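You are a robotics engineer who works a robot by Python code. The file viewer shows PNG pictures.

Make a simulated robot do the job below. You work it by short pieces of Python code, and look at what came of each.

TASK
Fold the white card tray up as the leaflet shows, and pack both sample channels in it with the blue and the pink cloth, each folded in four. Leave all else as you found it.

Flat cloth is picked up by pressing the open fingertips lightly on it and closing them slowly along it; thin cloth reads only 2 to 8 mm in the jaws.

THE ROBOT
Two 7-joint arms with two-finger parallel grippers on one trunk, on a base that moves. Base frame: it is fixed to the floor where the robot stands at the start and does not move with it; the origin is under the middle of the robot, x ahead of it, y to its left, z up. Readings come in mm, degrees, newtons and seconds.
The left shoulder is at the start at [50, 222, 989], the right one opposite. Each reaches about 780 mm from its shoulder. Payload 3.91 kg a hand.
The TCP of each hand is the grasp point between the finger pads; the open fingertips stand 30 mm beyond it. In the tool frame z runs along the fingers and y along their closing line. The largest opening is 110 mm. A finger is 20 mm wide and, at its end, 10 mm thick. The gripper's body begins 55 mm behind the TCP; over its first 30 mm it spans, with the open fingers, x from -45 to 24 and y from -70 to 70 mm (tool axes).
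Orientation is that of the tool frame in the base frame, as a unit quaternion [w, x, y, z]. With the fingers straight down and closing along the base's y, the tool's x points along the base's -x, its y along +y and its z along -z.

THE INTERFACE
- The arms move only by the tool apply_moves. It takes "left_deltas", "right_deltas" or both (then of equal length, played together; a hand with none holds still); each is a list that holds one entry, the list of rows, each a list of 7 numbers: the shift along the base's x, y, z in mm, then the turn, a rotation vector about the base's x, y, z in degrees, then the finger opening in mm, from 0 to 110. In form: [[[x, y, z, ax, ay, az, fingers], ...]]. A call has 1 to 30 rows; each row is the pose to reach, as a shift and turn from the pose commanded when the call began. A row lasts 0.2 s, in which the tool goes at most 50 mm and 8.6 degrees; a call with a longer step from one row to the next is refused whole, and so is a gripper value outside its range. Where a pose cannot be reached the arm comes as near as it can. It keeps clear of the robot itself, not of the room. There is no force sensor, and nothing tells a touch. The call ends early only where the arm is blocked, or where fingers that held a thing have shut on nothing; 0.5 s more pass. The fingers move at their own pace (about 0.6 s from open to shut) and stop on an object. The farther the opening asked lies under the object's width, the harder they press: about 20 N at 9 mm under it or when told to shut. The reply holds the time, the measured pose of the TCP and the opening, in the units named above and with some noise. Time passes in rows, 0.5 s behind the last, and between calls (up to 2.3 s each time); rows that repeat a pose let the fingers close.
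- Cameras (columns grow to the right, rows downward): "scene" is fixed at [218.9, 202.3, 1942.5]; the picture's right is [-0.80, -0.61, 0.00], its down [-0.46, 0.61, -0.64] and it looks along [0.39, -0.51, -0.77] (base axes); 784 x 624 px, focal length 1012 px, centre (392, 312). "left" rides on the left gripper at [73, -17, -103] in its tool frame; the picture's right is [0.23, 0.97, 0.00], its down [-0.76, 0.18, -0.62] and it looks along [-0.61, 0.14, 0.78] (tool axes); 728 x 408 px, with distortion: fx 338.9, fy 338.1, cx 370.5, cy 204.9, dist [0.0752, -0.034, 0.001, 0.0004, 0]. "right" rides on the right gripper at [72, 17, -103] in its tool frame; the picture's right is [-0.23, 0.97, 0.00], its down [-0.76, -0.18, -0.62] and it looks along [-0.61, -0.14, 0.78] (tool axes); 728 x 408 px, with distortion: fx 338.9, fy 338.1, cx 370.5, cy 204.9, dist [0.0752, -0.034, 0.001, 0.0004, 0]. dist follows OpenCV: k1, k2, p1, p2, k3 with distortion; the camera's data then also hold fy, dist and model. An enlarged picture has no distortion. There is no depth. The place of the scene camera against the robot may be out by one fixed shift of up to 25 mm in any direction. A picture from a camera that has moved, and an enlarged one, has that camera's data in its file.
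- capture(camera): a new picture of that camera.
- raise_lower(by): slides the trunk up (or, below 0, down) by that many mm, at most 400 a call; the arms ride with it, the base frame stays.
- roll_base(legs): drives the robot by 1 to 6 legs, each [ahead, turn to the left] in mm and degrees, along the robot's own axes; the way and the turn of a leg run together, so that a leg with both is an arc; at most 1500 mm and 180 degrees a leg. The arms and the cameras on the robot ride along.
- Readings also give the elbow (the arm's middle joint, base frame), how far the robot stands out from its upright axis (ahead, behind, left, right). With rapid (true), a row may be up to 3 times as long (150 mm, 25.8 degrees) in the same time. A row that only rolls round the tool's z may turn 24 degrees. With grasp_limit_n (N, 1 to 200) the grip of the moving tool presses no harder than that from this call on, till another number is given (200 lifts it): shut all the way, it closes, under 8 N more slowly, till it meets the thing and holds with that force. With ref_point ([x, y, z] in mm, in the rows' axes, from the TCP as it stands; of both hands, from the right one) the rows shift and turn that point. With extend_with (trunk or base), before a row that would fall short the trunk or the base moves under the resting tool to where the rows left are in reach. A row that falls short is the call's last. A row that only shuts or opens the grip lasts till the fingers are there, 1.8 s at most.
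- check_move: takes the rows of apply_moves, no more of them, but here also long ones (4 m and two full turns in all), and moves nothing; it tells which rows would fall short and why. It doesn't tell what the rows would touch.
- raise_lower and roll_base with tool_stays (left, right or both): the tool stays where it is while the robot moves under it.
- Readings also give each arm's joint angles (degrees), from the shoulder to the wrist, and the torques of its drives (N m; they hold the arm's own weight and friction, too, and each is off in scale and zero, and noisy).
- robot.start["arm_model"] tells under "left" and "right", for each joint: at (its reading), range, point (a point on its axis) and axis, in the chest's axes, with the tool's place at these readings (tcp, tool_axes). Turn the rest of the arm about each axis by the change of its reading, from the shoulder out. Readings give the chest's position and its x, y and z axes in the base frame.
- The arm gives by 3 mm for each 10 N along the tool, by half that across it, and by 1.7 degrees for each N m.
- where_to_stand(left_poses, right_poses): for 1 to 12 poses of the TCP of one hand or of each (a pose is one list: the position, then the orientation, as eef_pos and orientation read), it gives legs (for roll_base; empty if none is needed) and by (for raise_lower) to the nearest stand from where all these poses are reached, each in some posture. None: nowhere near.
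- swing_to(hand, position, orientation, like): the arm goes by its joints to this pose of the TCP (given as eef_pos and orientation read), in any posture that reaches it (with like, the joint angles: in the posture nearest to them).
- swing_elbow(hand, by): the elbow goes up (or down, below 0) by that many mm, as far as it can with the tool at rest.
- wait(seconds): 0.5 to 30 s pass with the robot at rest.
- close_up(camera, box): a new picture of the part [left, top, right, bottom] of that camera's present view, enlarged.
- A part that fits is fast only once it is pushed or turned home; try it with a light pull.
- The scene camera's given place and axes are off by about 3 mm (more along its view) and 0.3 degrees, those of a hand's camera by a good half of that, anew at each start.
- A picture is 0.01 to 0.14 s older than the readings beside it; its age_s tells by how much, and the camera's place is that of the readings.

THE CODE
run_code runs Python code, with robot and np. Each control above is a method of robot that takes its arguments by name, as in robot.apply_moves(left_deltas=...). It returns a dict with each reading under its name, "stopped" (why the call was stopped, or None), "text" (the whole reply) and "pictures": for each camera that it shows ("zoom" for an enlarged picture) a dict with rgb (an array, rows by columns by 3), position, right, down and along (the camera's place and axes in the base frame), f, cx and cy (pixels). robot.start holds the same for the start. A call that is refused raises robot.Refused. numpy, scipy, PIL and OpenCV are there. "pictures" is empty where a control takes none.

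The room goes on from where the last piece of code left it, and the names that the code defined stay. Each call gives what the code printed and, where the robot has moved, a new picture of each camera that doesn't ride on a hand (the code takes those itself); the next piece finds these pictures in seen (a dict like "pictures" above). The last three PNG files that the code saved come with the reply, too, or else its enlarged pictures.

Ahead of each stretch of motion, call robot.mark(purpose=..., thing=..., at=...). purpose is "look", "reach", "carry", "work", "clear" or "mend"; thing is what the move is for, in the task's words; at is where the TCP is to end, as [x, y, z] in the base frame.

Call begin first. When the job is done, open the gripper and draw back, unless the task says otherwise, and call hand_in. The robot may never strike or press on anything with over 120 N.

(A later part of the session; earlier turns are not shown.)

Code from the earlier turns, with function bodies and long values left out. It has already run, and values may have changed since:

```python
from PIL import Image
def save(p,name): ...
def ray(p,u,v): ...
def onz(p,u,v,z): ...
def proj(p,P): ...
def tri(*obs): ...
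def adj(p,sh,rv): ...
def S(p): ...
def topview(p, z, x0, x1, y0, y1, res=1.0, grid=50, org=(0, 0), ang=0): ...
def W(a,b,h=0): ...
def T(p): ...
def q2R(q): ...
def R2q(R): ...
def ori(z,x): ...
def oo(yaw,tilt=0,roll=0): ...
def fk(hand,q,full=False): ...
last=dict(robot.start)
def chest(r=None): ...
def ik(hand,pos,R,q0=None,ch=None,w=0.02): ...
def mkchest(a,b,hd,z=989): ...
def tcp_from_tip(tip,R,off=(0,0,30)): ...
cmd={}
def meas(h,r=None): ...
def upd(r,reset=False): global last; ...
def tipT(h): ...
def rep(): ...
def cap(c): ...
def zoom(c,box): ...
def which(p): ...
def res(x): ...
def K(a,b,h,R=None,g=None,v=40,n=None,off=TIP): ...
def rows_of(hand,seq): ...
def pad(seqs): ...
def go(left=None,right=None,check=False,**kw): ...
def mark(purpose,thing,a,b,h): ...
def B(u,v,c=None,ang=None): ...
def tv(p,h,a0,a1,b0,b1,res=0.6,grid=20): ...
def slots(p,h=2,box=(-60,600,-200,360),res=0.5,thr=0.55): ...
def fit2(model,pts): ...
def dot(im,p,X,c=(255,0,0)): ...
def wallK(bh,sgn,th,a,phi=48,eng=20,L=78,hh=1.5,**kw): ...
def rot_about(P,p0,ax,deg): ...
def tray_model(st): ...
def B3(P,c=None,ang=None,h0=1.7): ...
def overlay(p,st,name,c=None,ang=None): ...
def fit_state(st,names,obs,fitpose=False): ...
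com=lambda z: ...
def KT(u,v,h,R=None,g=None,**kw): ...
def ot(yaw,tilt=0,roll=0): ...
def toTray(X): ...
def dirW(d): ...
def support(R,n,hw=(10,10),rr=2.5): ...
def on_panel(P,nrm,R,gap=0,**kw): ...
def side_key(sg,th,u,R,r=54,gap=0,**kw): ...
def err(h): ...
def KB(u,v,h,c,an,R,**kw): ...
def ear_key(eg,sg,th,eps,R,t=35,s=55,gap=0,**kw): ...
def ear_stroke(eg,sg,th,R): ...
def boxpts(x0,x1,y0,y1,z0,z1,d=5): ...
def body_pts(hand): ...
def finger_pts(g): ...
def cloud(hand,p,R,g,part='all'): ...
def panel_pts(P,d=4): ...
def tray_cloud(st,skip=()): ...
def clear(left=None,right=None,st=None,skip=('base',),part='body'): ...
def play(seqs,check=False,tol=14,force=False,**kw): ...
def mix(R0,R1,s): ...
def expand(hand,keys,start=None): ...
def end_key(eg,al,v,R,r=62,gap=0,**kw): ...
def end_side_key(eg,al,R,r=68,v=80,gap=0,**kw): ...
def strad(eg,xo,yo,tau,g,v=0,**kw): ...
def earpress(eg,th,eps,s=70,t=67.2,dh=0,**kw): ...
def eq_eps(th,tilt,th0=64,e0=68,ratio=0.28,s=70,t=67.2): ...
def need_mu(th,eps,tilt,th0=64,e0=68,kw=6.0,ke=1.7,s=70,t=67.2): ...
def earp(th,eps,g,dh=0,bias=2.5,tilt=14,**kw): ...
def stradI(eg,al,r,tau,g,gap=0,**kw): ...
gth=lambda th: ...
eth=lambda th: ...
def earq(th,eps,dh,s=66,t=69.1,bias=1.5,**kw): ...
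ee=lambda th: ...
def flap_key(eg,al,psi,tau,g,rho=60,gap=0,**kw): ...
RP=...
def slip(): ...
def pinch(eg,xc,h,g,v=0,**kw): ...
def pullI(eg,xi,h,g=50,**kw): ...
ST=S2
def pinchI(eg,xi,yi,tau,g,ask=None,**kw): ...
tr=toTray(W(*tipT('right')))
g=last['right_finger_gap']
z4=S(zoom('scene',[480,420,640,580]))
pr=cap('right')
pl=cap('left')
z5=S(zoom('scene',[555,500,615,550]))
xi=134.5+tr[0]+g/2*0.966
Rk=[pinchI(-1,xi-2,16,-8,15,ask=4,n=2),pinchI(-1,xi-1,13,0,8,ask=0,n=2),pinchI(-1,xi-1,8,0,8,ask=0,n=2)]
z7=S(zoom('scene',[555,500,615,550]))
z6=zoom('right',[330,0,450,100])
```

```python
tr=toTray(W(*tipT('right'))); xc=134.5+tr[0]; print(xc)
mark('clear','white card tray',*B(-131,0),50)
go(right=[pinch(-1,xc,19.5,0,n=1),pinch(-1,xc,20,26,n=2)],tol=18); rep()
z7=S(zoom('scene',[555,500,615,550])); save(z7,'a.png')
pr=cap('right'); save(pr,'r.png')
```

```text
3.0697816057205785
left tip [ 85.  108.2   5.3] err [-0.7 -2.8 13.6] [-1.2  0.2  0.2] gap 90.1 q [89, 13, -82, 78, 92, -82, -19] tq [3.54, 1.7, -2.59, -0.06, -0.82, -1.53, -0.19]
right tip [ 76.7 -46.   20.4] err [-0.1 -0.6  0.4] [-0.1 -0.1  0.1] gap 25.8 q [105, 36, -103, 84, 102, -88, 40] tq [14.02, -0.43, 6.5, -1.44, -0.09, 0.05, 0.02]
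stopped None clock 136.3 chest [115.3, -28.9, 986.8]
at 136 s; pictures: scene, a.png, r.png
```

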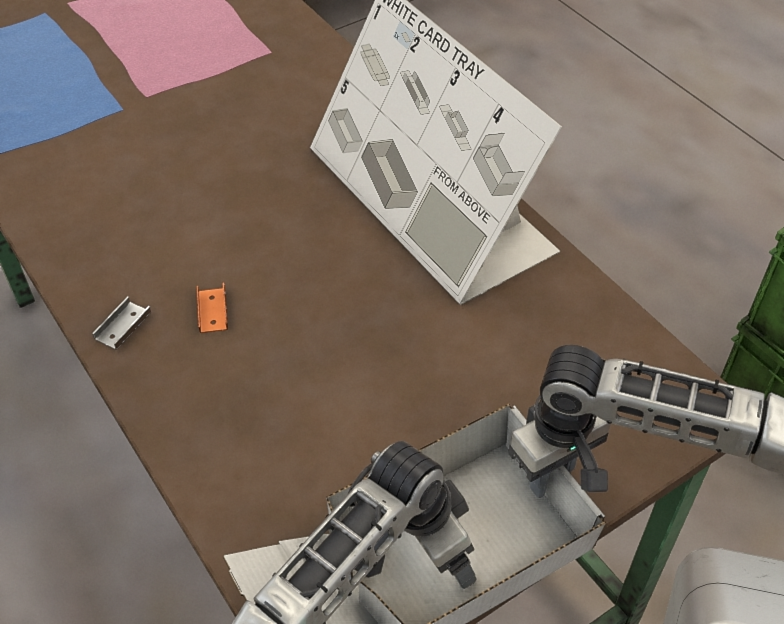

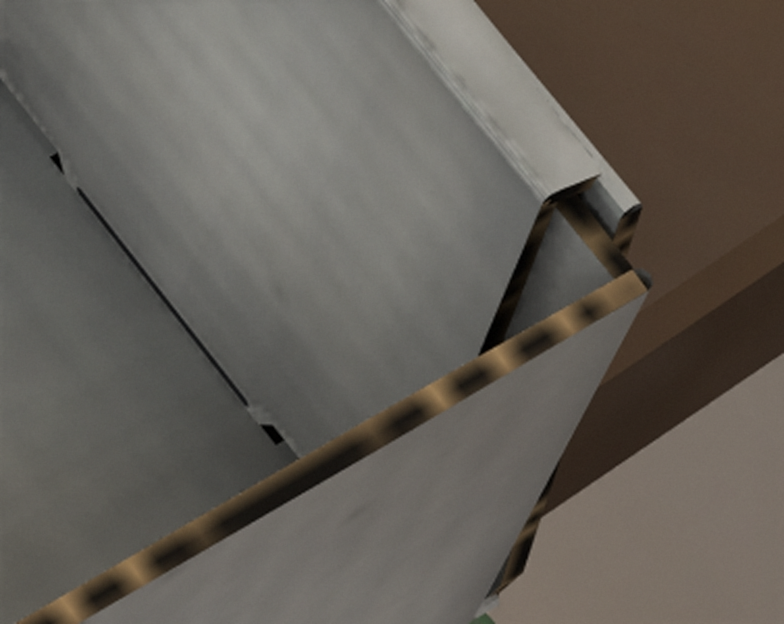

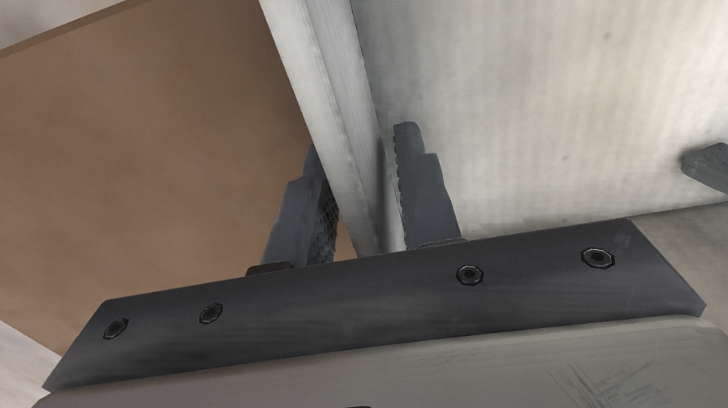

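```python
mark('work','white card tray',*B(-123,0),110)
go(right=[pinch(-1,xc,60,26,n=1),pinch(-1,xc+2,95,26,n=1),pinch(-1,11.5,98,0,n=2),pinch(-1,11.5,85,0,n=2),pinch(-1,11.5,74,0,n=3)],tol=18); rep()
z8=S(zoom('scene',[555,500,615,550])); save(z8,'a.png')
def blend(p,q,name): Image.fromarray(np.stack([p['rgb'].mean(2),q['rgb'].mean(2),q['rgb'].mean(2)],-1).astype('u1')).save(name)
blend(z7,z8,'b.png'); pr=cap('right'); save(pr,'r.png')
```

```text
left tip [ 85.1 108.1   5.3] err [-0.7 -2.8 13.6] [-1.5  0.1  0.2] gap 90.1 q [89, 13, -82, 78, 92, -82, -19] tq [3.67, 1.62, -2.59, 0.48, -0.66, -1.76, -0.17]
right tip [ 77.4 -36.9  80.1] err [-0.2  0.1  6.1] [-0.  -0.6  0.1] gap 0.0 q [110, 34, -100, 81, 106, -94, 40] tq [8.52, -0.54, 3.37, -1.22, -0.23, -0.01, 0.04]
stopped None clock 138.5 chest [115.0, -28.4, 987.0]
at 139 s; pictures: scene, a.png, b.png, r.png
```

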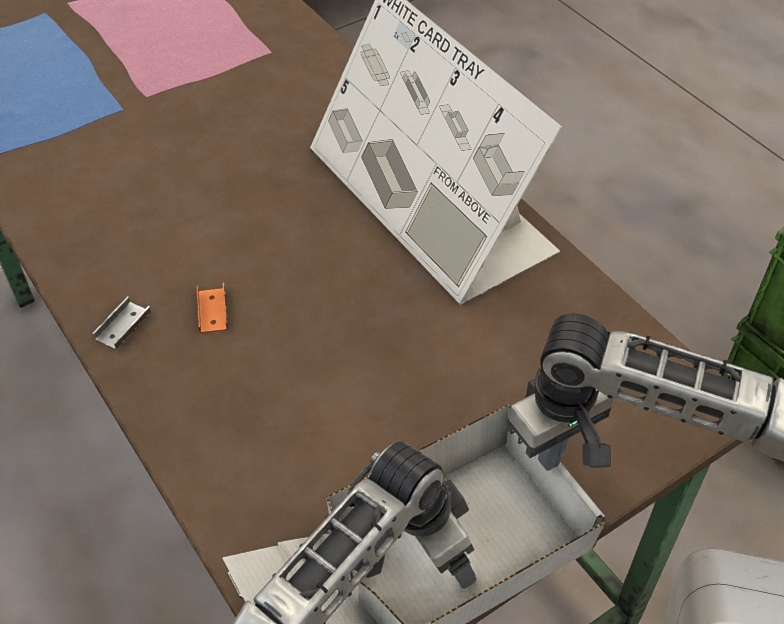

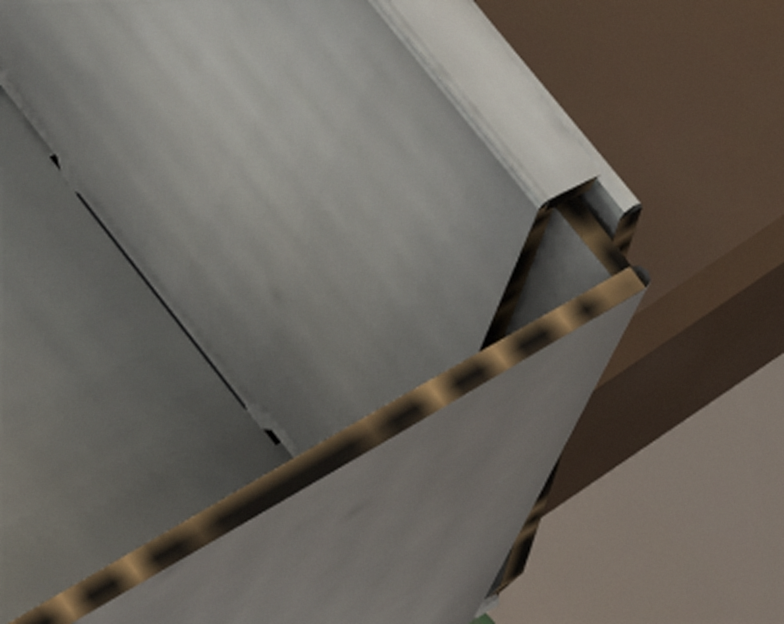

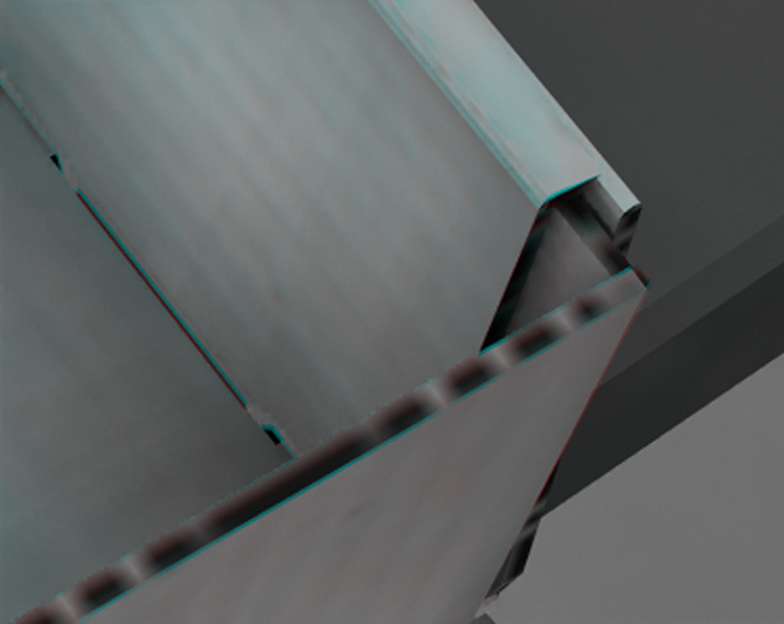

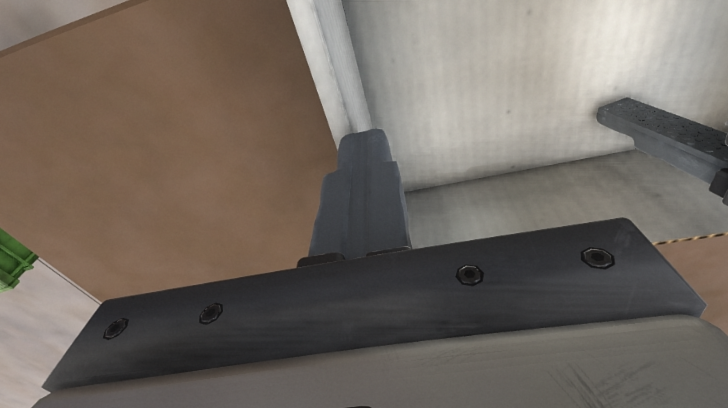

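```python
print(last['text'][:200], [k for k in last if k not in robot.start])
go(right=[pinch(-1,11.5,66,0,n=2)],tol=20); rep()
z9=S(zoom('scene',[555,500,615,550])); blend(z8,z9,'a.png')
mark('clear','white card tray',*B(-123,0),125)
go(right=[pinch(-1,11.5,82,0,n=2),pinch(-1,14,96,10,n=1)],tol=20)
z10=S(zoom('scene',[555,500,615,550])); blend(z7,z10,'b.png'); save(z10,'c.png'); print(last['text'])
```

```text
clock: 138.5
left_eef_pos: [533.5, -285.4, 834.2]
left_orientation: [0.076, 0.819, 0.558, -0.111]
left_finger_gap: 90.1
left_joint angles: [88.7, 13.1, -82.5, 78.0, 92.3, -82.3, -18.7]
left_joint torq ["right joints allow a turn about the tool's z of"]
left tip [ 85.  108.2   5.3] err [-0.7 -2.7 13.6] [-1.5  0.1  0.2] gap 90.1 q [89, 13, -82, 78, 92, -82, -19] tq [3.39, 1.23, -2.35, 0.58, -0.47, -1.9, -0.21]
right tip [ 77.4 -36.4  79.7] err [-0.4  0.7 13.7] [-0.2 -1.   0.1] gap 0.0 q [110, 34, -100, 81, 106, -93, 40] tq [2.39, -0.11, 0.46, 0.26, -0.2, 0.48, 0.06]
stopped None clock 139.2 chest [114.5, -28.0, 987.2]
clock: 140.5
left_eef_pos: [533.5, -285.4, 834.2]
left_orientation: [0.074, 0.819, 0.558, -0.11]
left_finger_gap: 90.1
left_joint angles: [88.8, 13.1, -82.5, 78.1, 92.3, -82.4, -18.6]
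left_joint torques: [3.44, 1.77, -2.64, 0.07, -0.79, -1.53, -0.18]
left_elbow: [547.0, 47.0, 983.0]
right_eef_pos: [478.7, -426.2, 926.1]
right_orientation: [0.002, 0.191, 0.982, 0.0]
right_finger_gap: 9.9
right_joint angles: [111.4, 33.4, -99.1, 79.2, 106.9, -96.1, 39.2]
right_joint torques: [13.46, 0.46, 6.36, -1.61, -0.12, 0.07, 0.02]
right_elbow: [201.0, -493.0, 1079.0]
right joints allow a turn about the tool's z of: [150.0, -210.0]
trunk travel left (down, up): [-229.0, 254.0]
robot x, y, heading: [115.9, -30.2, -27.8]
stands out: [550.0, 290.0, 330.0, 440.0]
chest position: [115.3, -28.9, 986.9]
chest axes: [[0.8826, -0.4701, 0.0018], [0.4701, 0.8826, 0.0002], [-0.0017, 0.0006, 1.0]]
at 141 s; pictures: scene, a.png, b.png, c.png
```

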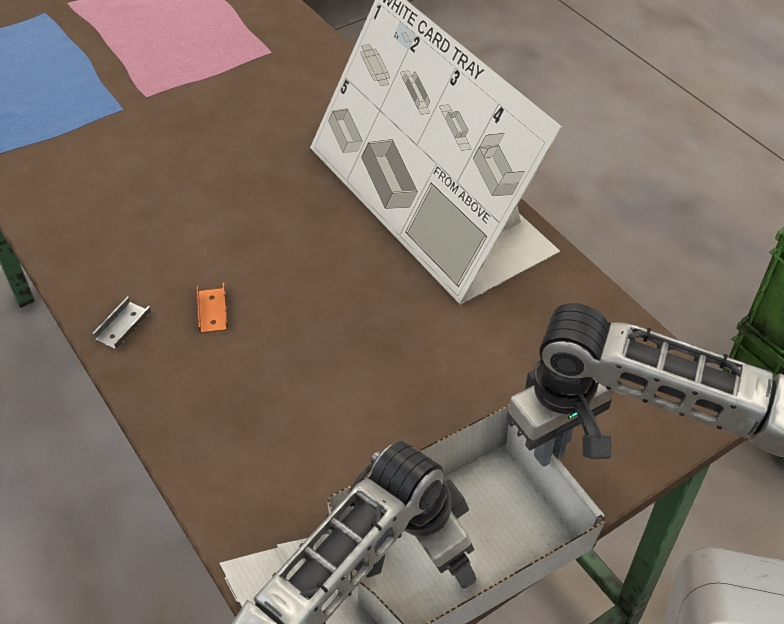

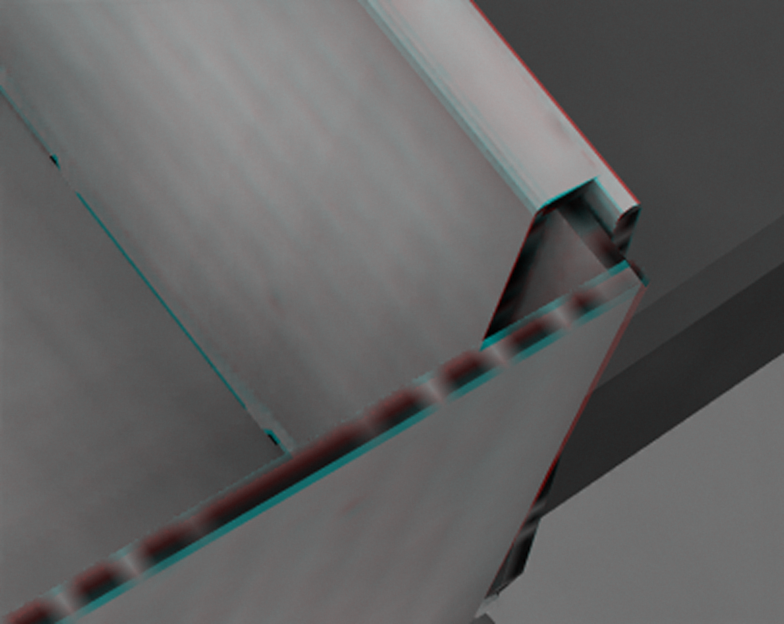

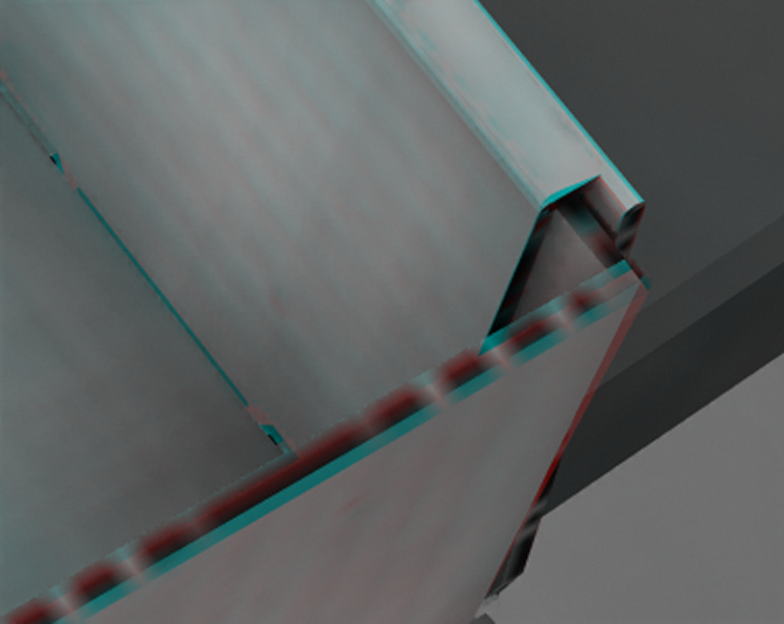

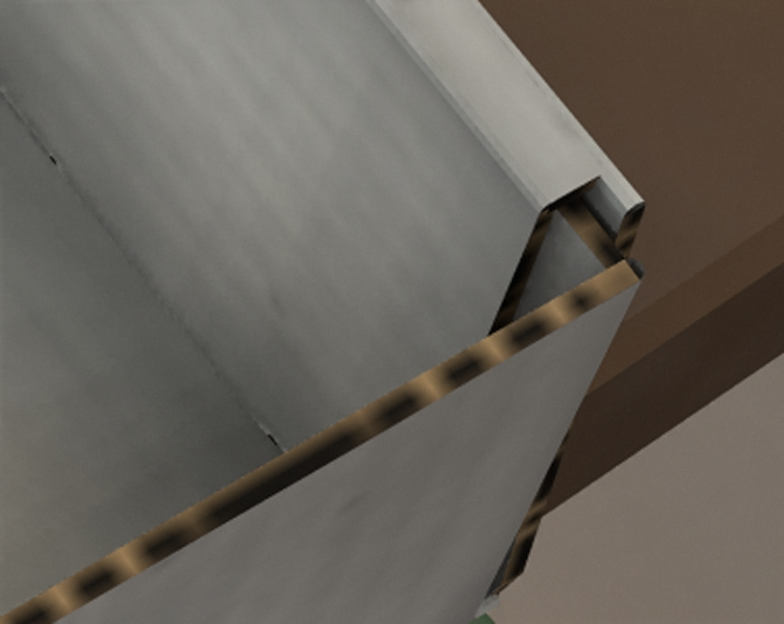

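```python
P=S(seen['scene']); ST.update(N=90,fN=180,F=30,fF=0,eFL=85,eFR=85,wL=87,wR=87)
z3=S(zoom('scene',[190,470,420,624])); save(z3,'a.png')
x=fit_state(ST,['wL','wR','F'],[(P,'wR',2,509,406),(z10,'wL',2,633,270),(z10,'N',1,640,205),(z10,'base',3,488,606),(P,'fF',2,220,563),(P,'wR',1,326,498),(P,'F',2,275,545)],True)
BC,BA=x[:2],x[2]; ST.update(zip(['wL','wR','F'],x[3:])); overlay(z3,ST,'a.png')
Rk=[pinch(-1,6,98,26,n=1),pinch(-1,3,70,28,n=1),pinch(-1,3,26,28,n=2),pinch(-1,3,26,0,n=2)]
Lq=ot(180,68,-90); L0=cmd['left'][1]
tl=toTray(W(*tipT('left')))
Lk=[3,KT(tl[0],0,8,n=2),KT(40,0,60,g=70,n=2),KT(130,0,125,mix(L0,Lq,0.25),45,n=3),KT(290,0,125,mix(L0,Lq,0.7),25,n=5),KT(325,0,80,mix(L0,Lq,0.95),20,n=3),flap_key(1,ST['F'],0,68,20,gap=14,rho=70,n=2)]
print(toTray(Lk[-1]['p']))
go(left=Lk,right=Rk,check=True); clear(Lk,Rk,ST,part='all')
RPL=[(ST['F'],0,68,20),(40,3,65,25),(52,6,61,31)]+RP
go(left=Lk+[flap_key(1,*r_,n=1) for r_ in RPL],right=Rk,check=True)
```

```text
pose [85.1 84.7 86.3] {'wL': np.float64(86.3), 'wR': np.float64(85.8), 'F': np.float64(29.8)} res [  0.  -1.   0.  -0. -10.   6.  10.  -6.  -1.   0.   1.   0.   2.   0.]
[ 2.80945309e+02 -3.55271368e-14  4.53260601e+01]
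23 rows; every row is in reach
hand-hand [68, 63, 57, 53, 51, 59, 69, 100, 132, 152, 174, 199, 226, 253, 280, 308, 336, 346, 356, 367, 377, 357, 338]
left body height 12 all-tray [9, 9, 9, 17, 24, 37, 45, 51, 37, 25, 39, 47, 60, 45, 32, 25, 37, 35, 38, 41, 45, 19, 13]
right body height 111 all-tray [20, 11, 11, 11, 4, 0, 0, 0, 0, 0, 0, 0, 0, 0, 0, 0, 0, 0, 0, 0, 0, 0, 0]
42 rows; every row is in reach
at 141 s; pictures: scene, a.png
```

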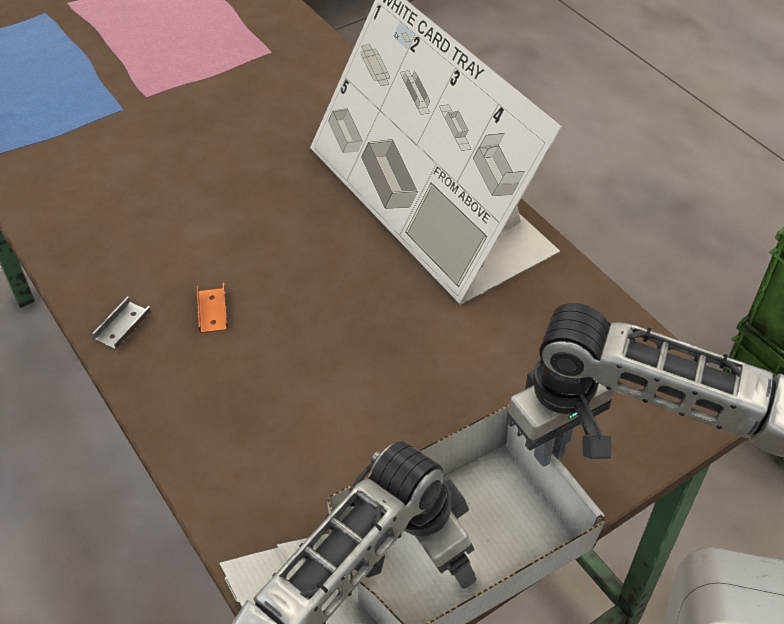

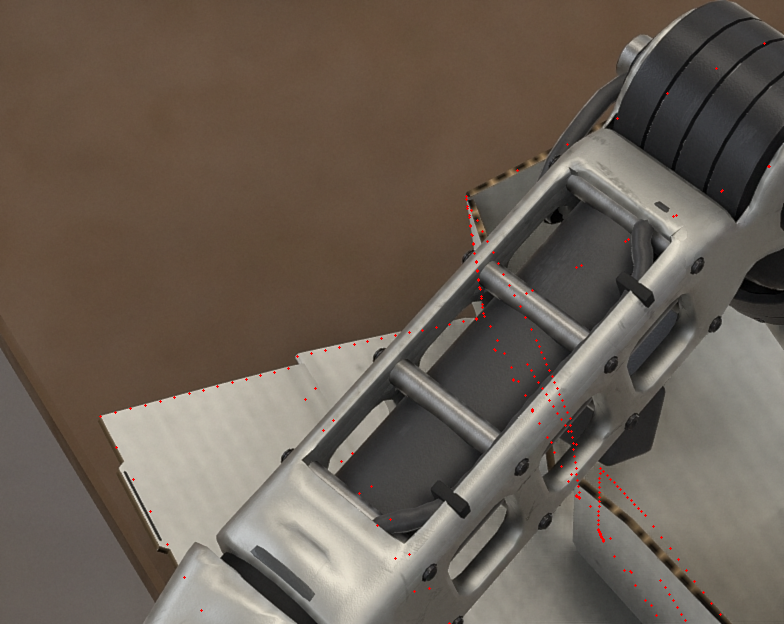

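```python
mark('reach','white card tray',*B(309,0),56)
go(left=Lk,right=Rk); rep()
z3=S(zoom('scene',[190,390,620,624])); overlay(z3,ST,'a.png'); pl=cap('left'); overlay(pl,ST,'l.png')
```

```text
left tip [103.2 364.8  45.5] err [-0.2 -0.2  0. ] [-0.2  0.2  0.1] gap 19.8 q [64, 69, -67, 90, 148, -66, 8] tq [9.41, 4.43, 6.68, 1.3, 0.67, 0.11, -0.01]
right tip [ 77.  -46.4  25. ] err [ 0.3  0.1 -1. ] [ 0.  -0.3 -0.1] gap 9.1 q [106, 37, -104, 84, 103, -87, 40] tq [13.9, 0.0, 6.47, -1.13, -0.15, -0.03, 0.05]
stopped None clock 146.0 chest [116.4, -29.3, 987.1]
at 146 s; pictures: scene, a.png, l.png
```

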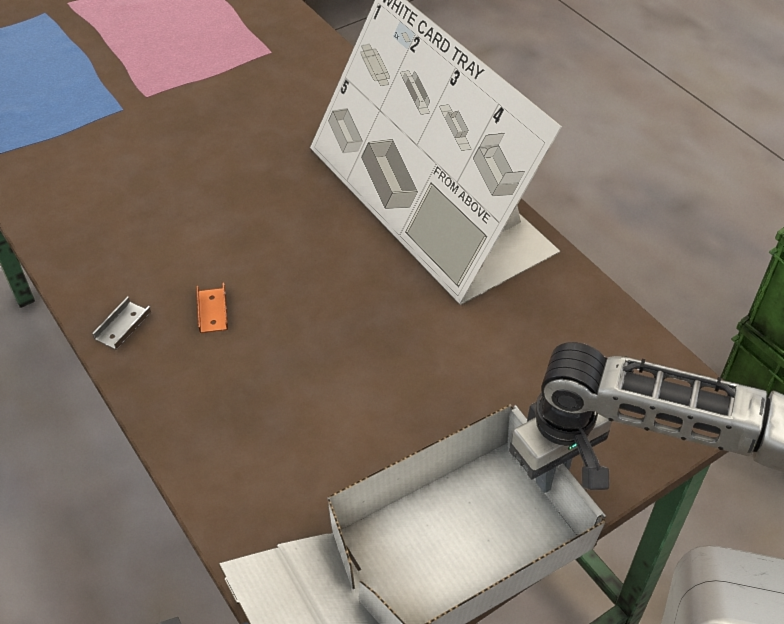

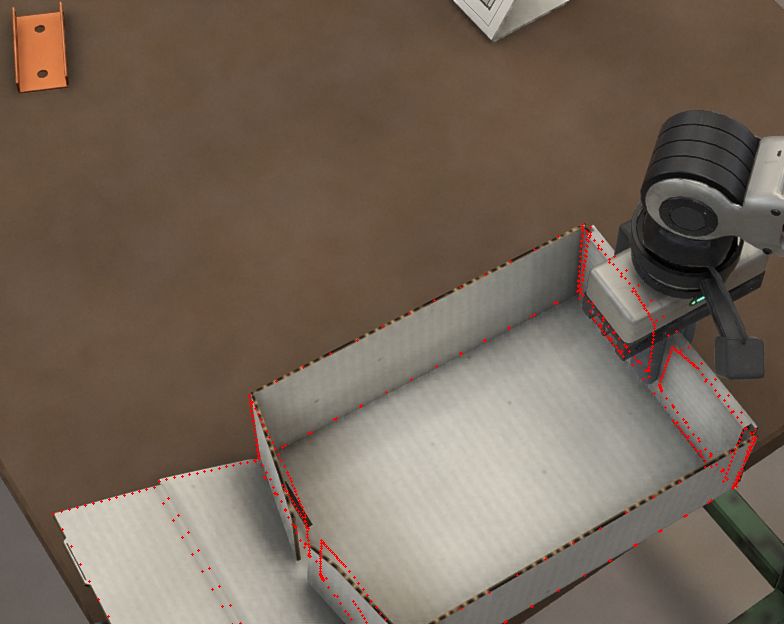

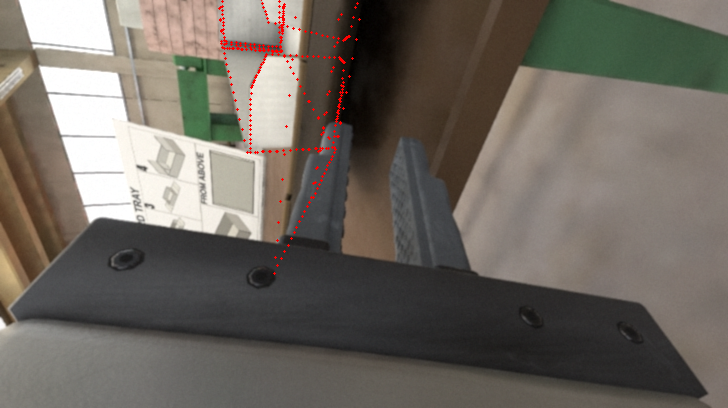

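```python
z4=S(zoom('scene',[290,490,440,624]))
mark('work','white card tray',*B(270,0),90)
go(left=[flap_key(1,29.5,0,68,20,gap=2,rho=60,n=2),flap_key(1,39,2,65,24,n=2)]); rep()
z5=S(zoom('scene',[290,490,440,624])); blend(z4,z5,'b.png')
z3=S(zoom('scene',[190,390,620,624])); overlay(z3,{**ST,'F':39,'fF':2},'a.png')
```

```text
left tip [101.4 337.4  72.2] err [-0.2 -0.1 -0.3] [-0.4  0.1  0.1] gap 22.8 q [69, 68, -67, 94, 142, -64, 18] tq [8.9, 2.76, 6.92, 0.95, 0.75, 0.25, -0.07]
right tip [ 77.1 -46.4  25. ] err [ 0.4  0.1 -1. ] [ 0.  -0.3 -0.1] gap 9.1 q [106, 37, -104, 84, 103, -87, 40] tq [13.75, -0.06, 6.45, -1.38, -0.12, 0.02, 0.02]
stopped None clock 147.3 chest [116.5, -29.3, 987.1]
at 147 s; pictures: scene, b.png, a.png
```

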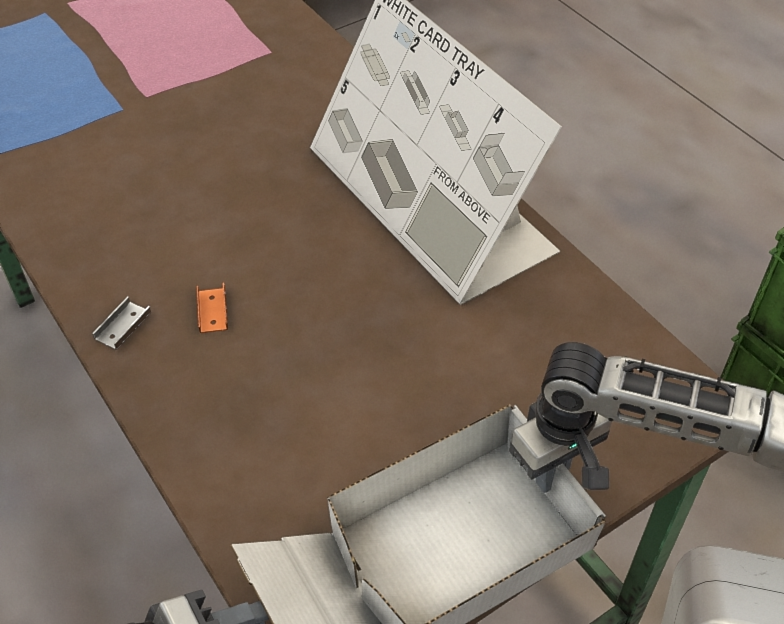

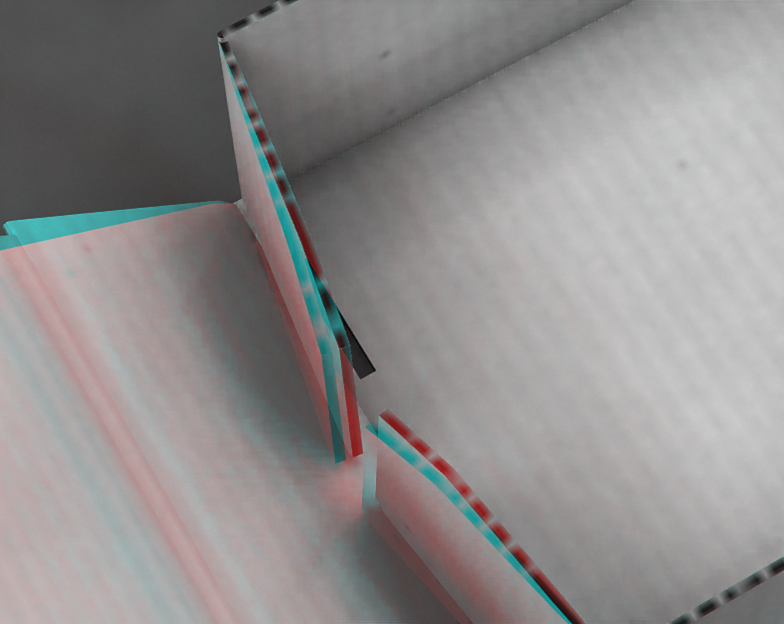

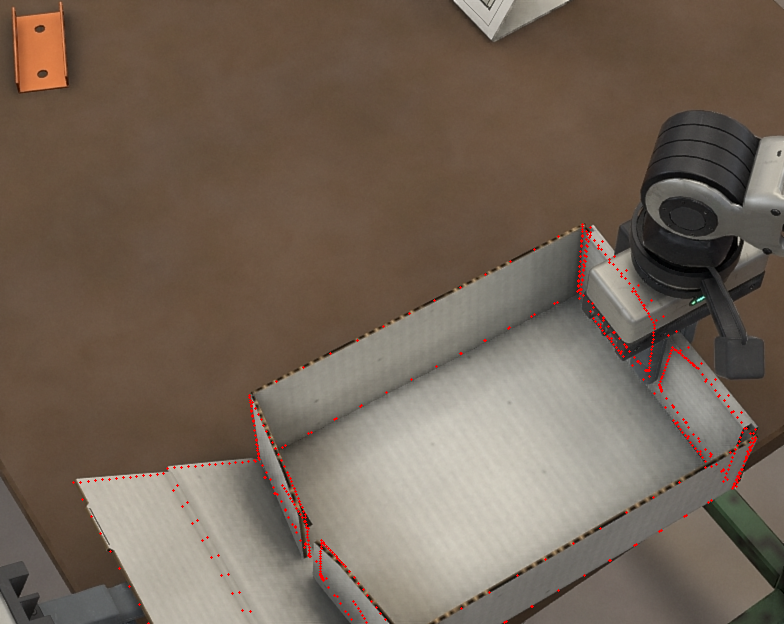

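```python
RL=[(52,6,61,31,61),(64,9,58,38,62),(74,14,57,46,63),(83,20,55,56,64),(90,27,54,66,65),(90,39,51,75,66),(90,51,45,80,67),(90,63,37,83,68),(90,75,29,84,68),(90,87,21,82,68),(89,99,13,78,68)]
Lk=[flap_key(1,al,ps_,ta,g,rho=rh,n=1) for al,ps_,ta,g,rh in RL]
for k in Lk: print(k['Po'].round(1),k['Pi'].round(1))
clear(Lk,None)
mark('work','white card tray',*B(110,0),100)
go(left=Lk[:6]); print(err('left'),err('right'))
z3=S(zoom('scene',[250,390,620,624])); overlay(z3,{**ST,'F':90,'fF':39,'eFL':90,'eFR':90},'a.png')
assert err('left')<4
go(left=Lk[6:]); rep()
z3=S(zoom('scene',[250,390,620,624])); overlay(z3,{**ST,'F':89,'fF':99,'eFL':90,'eFR':90},'b.png'); pl=cap('left'); overlay(pl,{**ST,'F':89,'fF':99,'eFL':90,'eFR':90},'l.png')
```

```text
[-103.4   81.7] [-88.4 108.9]
[-80.   94.9] [-59.9 127.1]
[-55.3  98.8] [-30.2 137.4]
[-32.5  94.9] [ -0.3 140.8]
[-13.   84.6] [ 25.8 138. ]
[-8.5 73.9] [ 38.7 132.2]
[-2.8 71.1] [ 53.8 127.7]
[-3.2 66.3] [ 63.1 116.2]
[-4.5 62. ] [ 69.  102.7]
[-4.6 58.9] [72.  88.3]
[-5.4 57.3] [70.6 74.9]
hand-hand [279, 250, 220, 190, 164, 151, 135, 124, 118, 116, 114]
left body height 76 body-tray []
0.8761653208988291 1.1985551344735148
left tip [ 91.6 186.2  68. ] err [-0.2 -0.1  0.4] [-0.2 -0.1  0.3] gap 78.7 q [103, 25, -91, 86, 106, -84, 67] tq [11.66, 0.35, 5.4, -0.22, -0.1, 0.06, -0.02]
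right tip [ 77.  -46.2  25. ] err [ 0.3  0.2 -1. ] [ 0.  -0.3  0. ] gap 9.1 q [106, 37, -104, 84, 103, -88, 40] tq [13.82, 0.48, 6.5, -1.1, -0.27, 0.17, -0.01]
stopped None clock 150.5 chest [116.4, -29.2, 986.2]
at 151 s; pictures: scene, a.png, b.png, l.png
```

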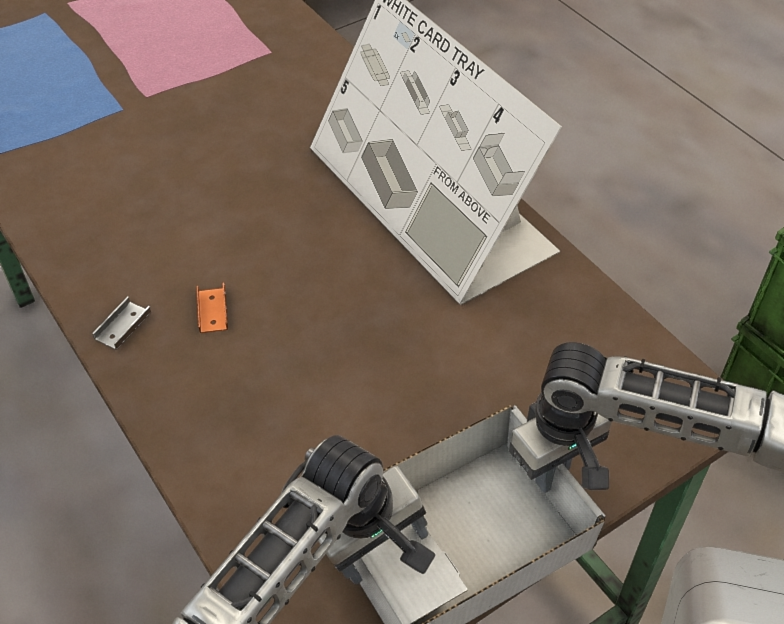

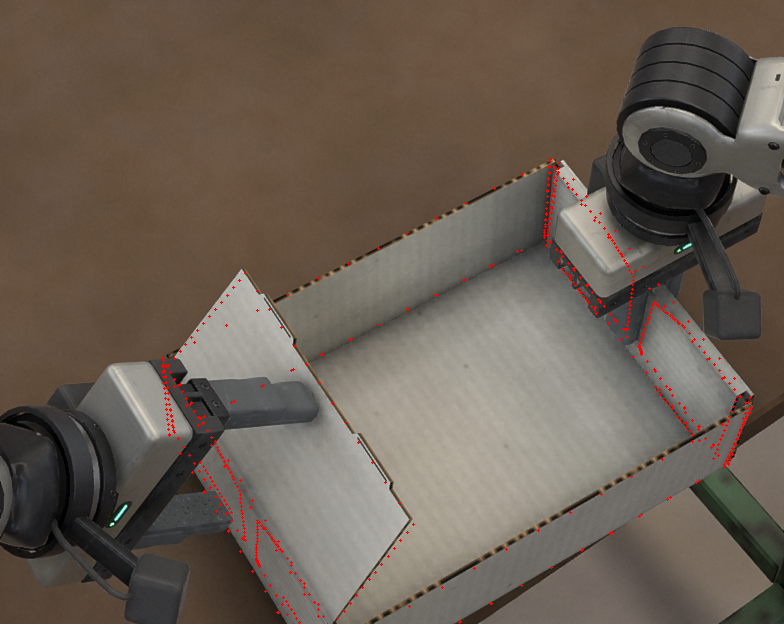

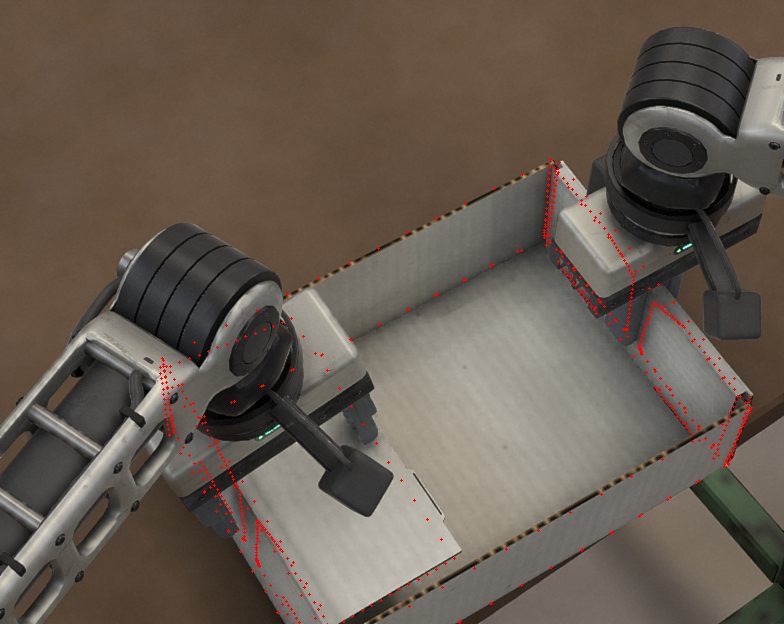

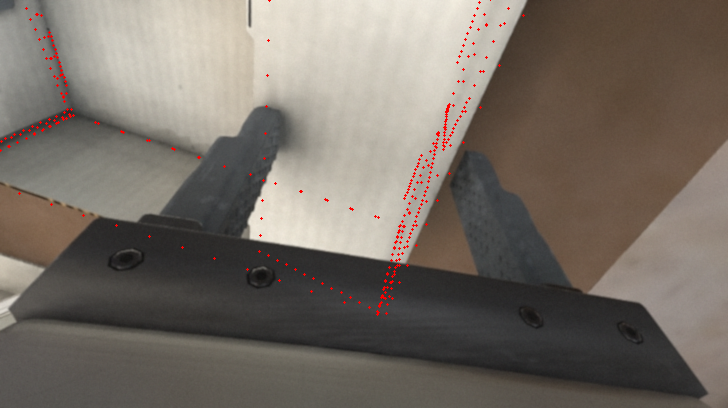

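```python
Lk=[]
for ps_,ta,rh in ((111,7,68),(123,2,68),(135,-3,68),(146,-8,69),(155,-13,69)):
    Pi=flap_key(1,88,ps_,ta,50,rho=rh)['Pi']; t=np.radians(ta)
    g=(Pi[0]+4.5)*np.cos(t)+max(0,(80-Pi[1])*np.sin(-t)) if ta<=0 else (Pi[0]+5)/np.cos(t)
    print(ps_,Pi.round(1),round(g,1)); Lk.append(pinchI(1,*Pi,ta,g,n=1))
L2=[pinchI(1,27,13,-15,46,ask=44,n=1),pinchI(1,20,13,-15,40,ask=35,n=1),pinchI(1,14,15,-15,34,ask=27,n=1),pinchI(1,9,16.5,-15,29,ask=18,n=1),pinchI(1,7,17,-15,26,ask=13,n=1),1]
go(left=Lk+L2,check=True); clear(Lk+L2,None,{**ST,'F':90,'fF':170})
mark('work','white card tray',*B(128,0),50)
go(left=Lk); rep()
pl=cap('left'); overlay(pl,{**ST,'F':88,'fF':155},'a.png')
assert err('left')<5
go(left=L2); rep()
tl=toTray(W(*tipT('left'))); g=last['left_finger_gap']; print('I at',134.5-tl[0]+g/2*0.966)
pl=cap('left'); save(pl,'l.png'); z6=zoom('left',[290,0,430,110]); save(z6,'b.png')
```

```text
111 [66.8 61.7] 72.4
123 [61.4 48.2] 66.5
135 [53.4 36.1] 60.1
146 [44.6 25.9] 56.2
155 [35.6 19.6] 52.7
11 rows; every row is in reach
hand-hand [105, 100, 95, 90, 86, 87, 91, 94, 97, 97, 97]
left body height 83 body-tray [61, 53, 45, 38, 34, 27, 26, 26, 26, 26, 26]
left tip [ 92.6 208.2  27.5] err [-0.7 -0.6  0.5] [-0.5 -0.   0.1] gap 53.6 q [105, 11, -102, 76, 102, -97, 69] tq [12.57, 1.96, 4.76, -1.0, -0.42, -0.53, -0.01]
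right tip [ 77.1 -45.9  25. ] err [ 0.3  0.6 -1. ] [ 0.  -0.3  0. ] gap 9.1 q [106, 37, -104, 84, 103, -88, 40] tq [14.11, 0.96, 6.1, -2.06, -0.53, -0.24, -0.02]
stopped None clock 152.0 chest [116.5, -29.3, 986.0]
left tip [ 93.5 220.5  24.9] err [-1.  -3.   3.3] [-2.1 -0.4  0.1] gap 20.5 q [105, 13, -102, 79, 101, -97, 69] tq [10.4, 3.04, 2.35, -1.04, -0.7, -1.54, -0.01]
right tip [ 76.7 -45.1  25. ] err [ 0.   1.3 -1. ] [ 0.  -0.3  0. ] gap 9.1 q [106, 37, -104, 84, 103, -88, 40] tq [14.38, 2.0, 5.91, -2.5, -0.88, -0.44, 0.01]
stopped None clock 153.6 chest [116.2, -29.2, 986.0]
I at 8.422053097997408
at 154 s; pictures: scene, a.png, l.png, b.png
```

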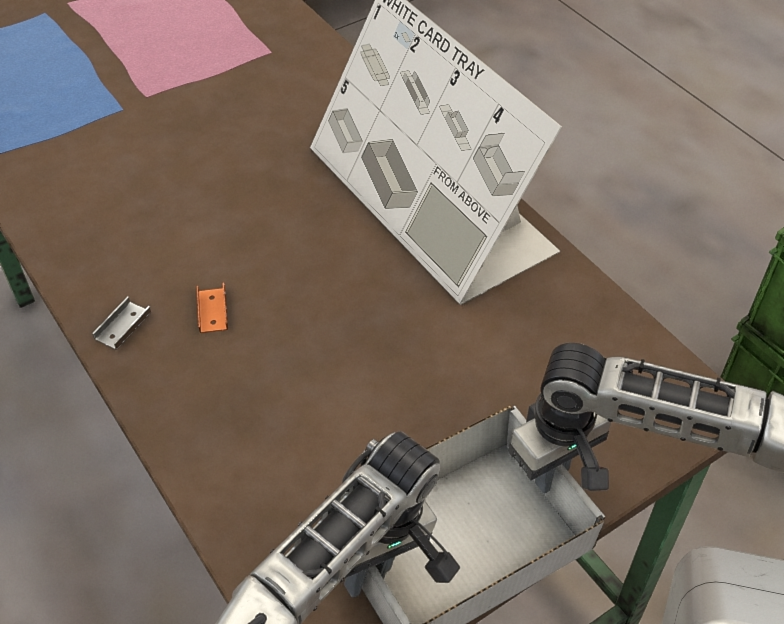

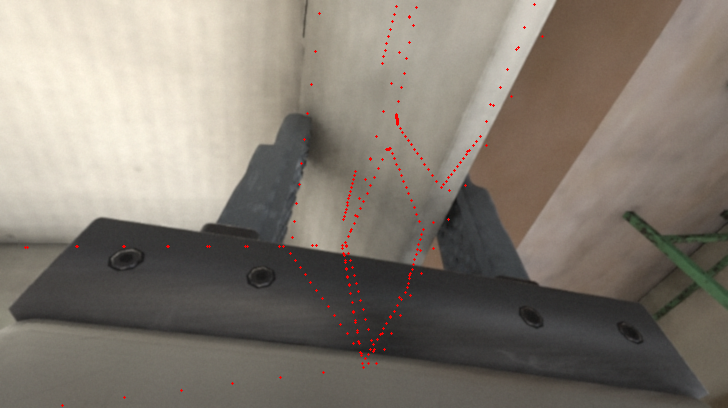

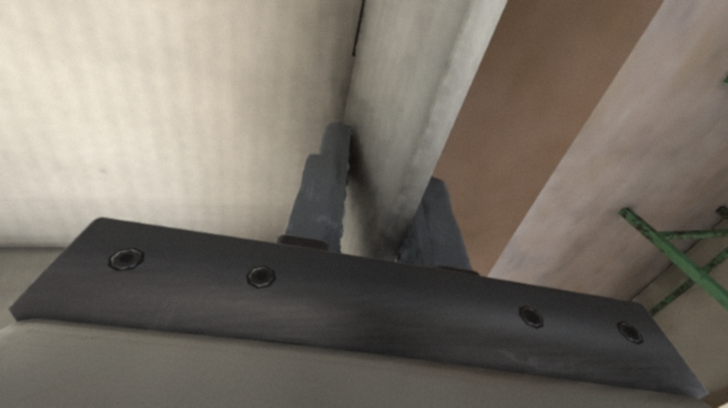

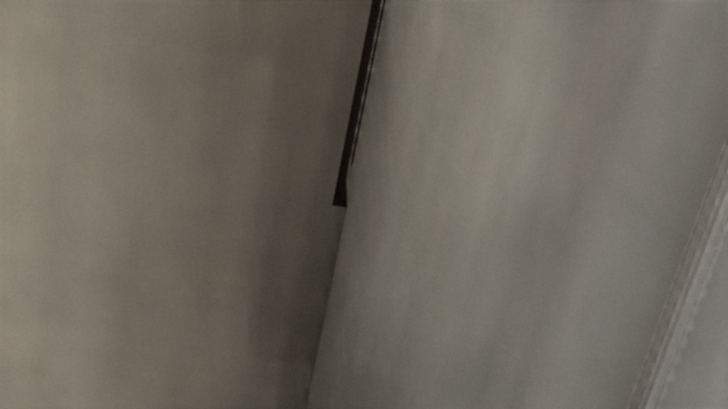

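```python
mark('work','white card tray',*B(131,0),50)
go(left=[pinchI(1,7,17,-8,15,ask=4,n=1),pinchI(1,7.5,15,0,9,ask=0,n=1)],tol=18); rep()
tl=toTray(W(*tipT('left'))); xc=134.5-tl[0]; print(xc)
go(left=[pinch(1,xc,21,24,n=2)]); rep()
pl=cap('left'); save(pl,'l.png'); z6=zoom('left',[290,0,430,110]); save(z6,'b.png')
```

```text
left tip [ 93.1 214.6  21.4] err [-0.8 -1.2  4.9] [-0.3 -0.4 -0.1] gap 9.1 q [102, 22, -97, 85, 102, -88, 68] tq [9.11, 0.84, 2.73, -1.4, -0.61, -0.32, -0.05]
right tip [ 76.7 -45.2  25.4] err [ 0.   1.2 -0.6] [ 0.  -0.3  0. ] gap 9.1 q [106, 36, -104, 84, 103, -88, 40] tq [14.75, 1.63, 5.85, -2.29, -0.8, -0.63, 0.04]
stopped None clock 154.7 chest [115.9, -28.9, 986.0]
4.409649535492463
left tip [ 93.1 214.9  20.2] err [-0.7  0.5 -0.8] [-0.3 -0.4 -0.1] gap 23.9 q [103, 22, -99, 86, 102, -87, 68] tq [12.88, -0.08, 6.26, -1.15, -0.08, 0.0, -0.08]
right tip [ 77.  -46.9  25.7] err [ 0.3 -0.5 -0.3] [ 0.  -0.3 -0.1] gap 9.1 q [106, 37, -104, 84, 103, -88, 40] tq [14.19, 0.2, 6.51, -1.31, -0.11, 0.14, -0.05]
stopped None clock 155.4 chest [116.4, -29.3, 985.9]
at 155 s; pictures: scene, l.png, b.png
```

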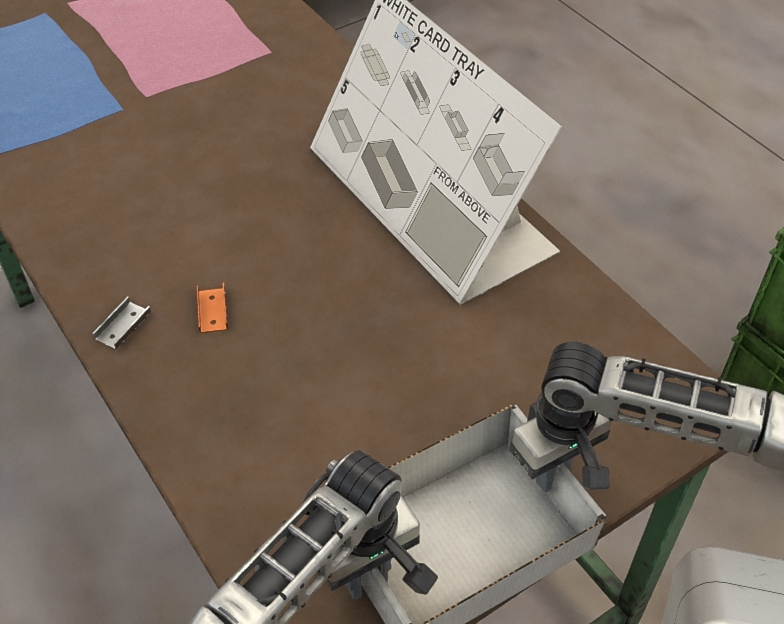

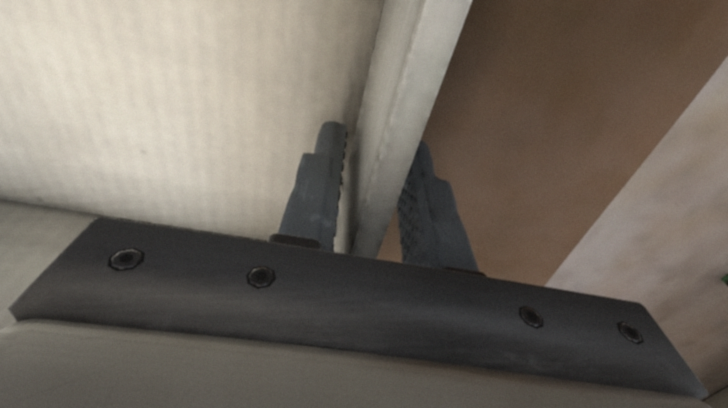

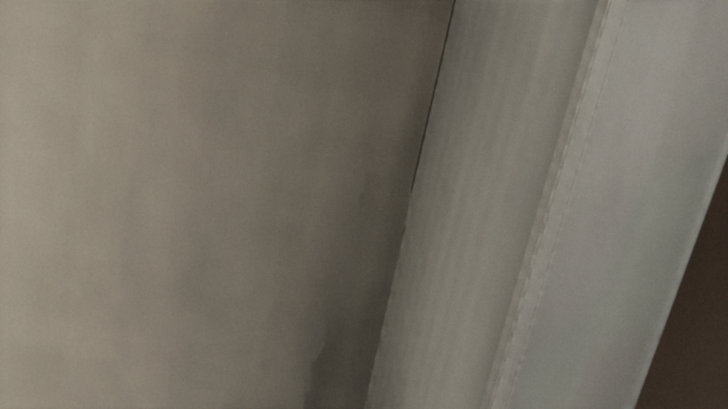

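```python
mark('work','white card tray',*B(122,0),110)
xp=xc+7.5
go(left=[pinch(1,xc,60,26,n=1),pinch(1,xc+2,95,26,n=1),pinch(1,xp,98,0,n=2),pinch(1,xp,85,0,n=2),pinch(1,xp,74,0,n=2),pinch(1,xp,66,0,n=2)],tol=20); rep()
mark('clear','white card tray',*B(70,0),150)
go(left=[pinch(1,xp,82,0,n=2),pinch(1,30,105,20,n=1),pinch(1,60,120,50,n=1)],tol=20); rep()
pl=cap('left'); save(pl,'l.png'); pr=cap('right'); save(pr,'r.png')
z3=S(zoom('scene',[300,390,620,624])); save(z3,'a.png')
```

```text
left tip [ 92.4 205.7  79.7] err [-1.  -1.  13.7] [-0.6 -0.8  0.3] gap 0.0 q [108, 20, -95, 81, 106, -93, 68] tq [1.97, -0.5, -1.33, 0.65, -0.45, 0.41, 0.06]
right tip [ 76.7 -46.6  25.9] err [ 0.  -0.  -0.1] [-0.1 -0.2 -0.1] gap 9.1 q [106, 36, -104, 84, 103, -88, 40] tq [13.51, -0.22, 6.45, -1.17, 0.2, -0.39, -0.03]
stopped None clock 157.5 chest [115.3, -28.8, 986.4]
left tip [ 89.4 158.8 120.2] err [-0.8 -0.3  0.2] [-0.1 -0.4  0.3] gap 50.2 q [111, 9, -92, 69, 108, -98, 67] tq [13.3, 0.83, 5.68, -1.22, -0.16, 0.07, -0.06]
right tip [ 77.1 -46.5  25.7] err [ 0.4 -0.  -0.3] [ 0.  -0.3  0. ] gap 9.1 q [106, 37, -104, 84, 103, -88, 40] tq [13.48, 0.36, 6.61, -1.46, -0.1, 0.07, 0.02]
stopped None clock 158.8 chest [116.6, -29.2, 986.0]
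at 159 s; pictures: scene, l.png, r.png, a.png
```

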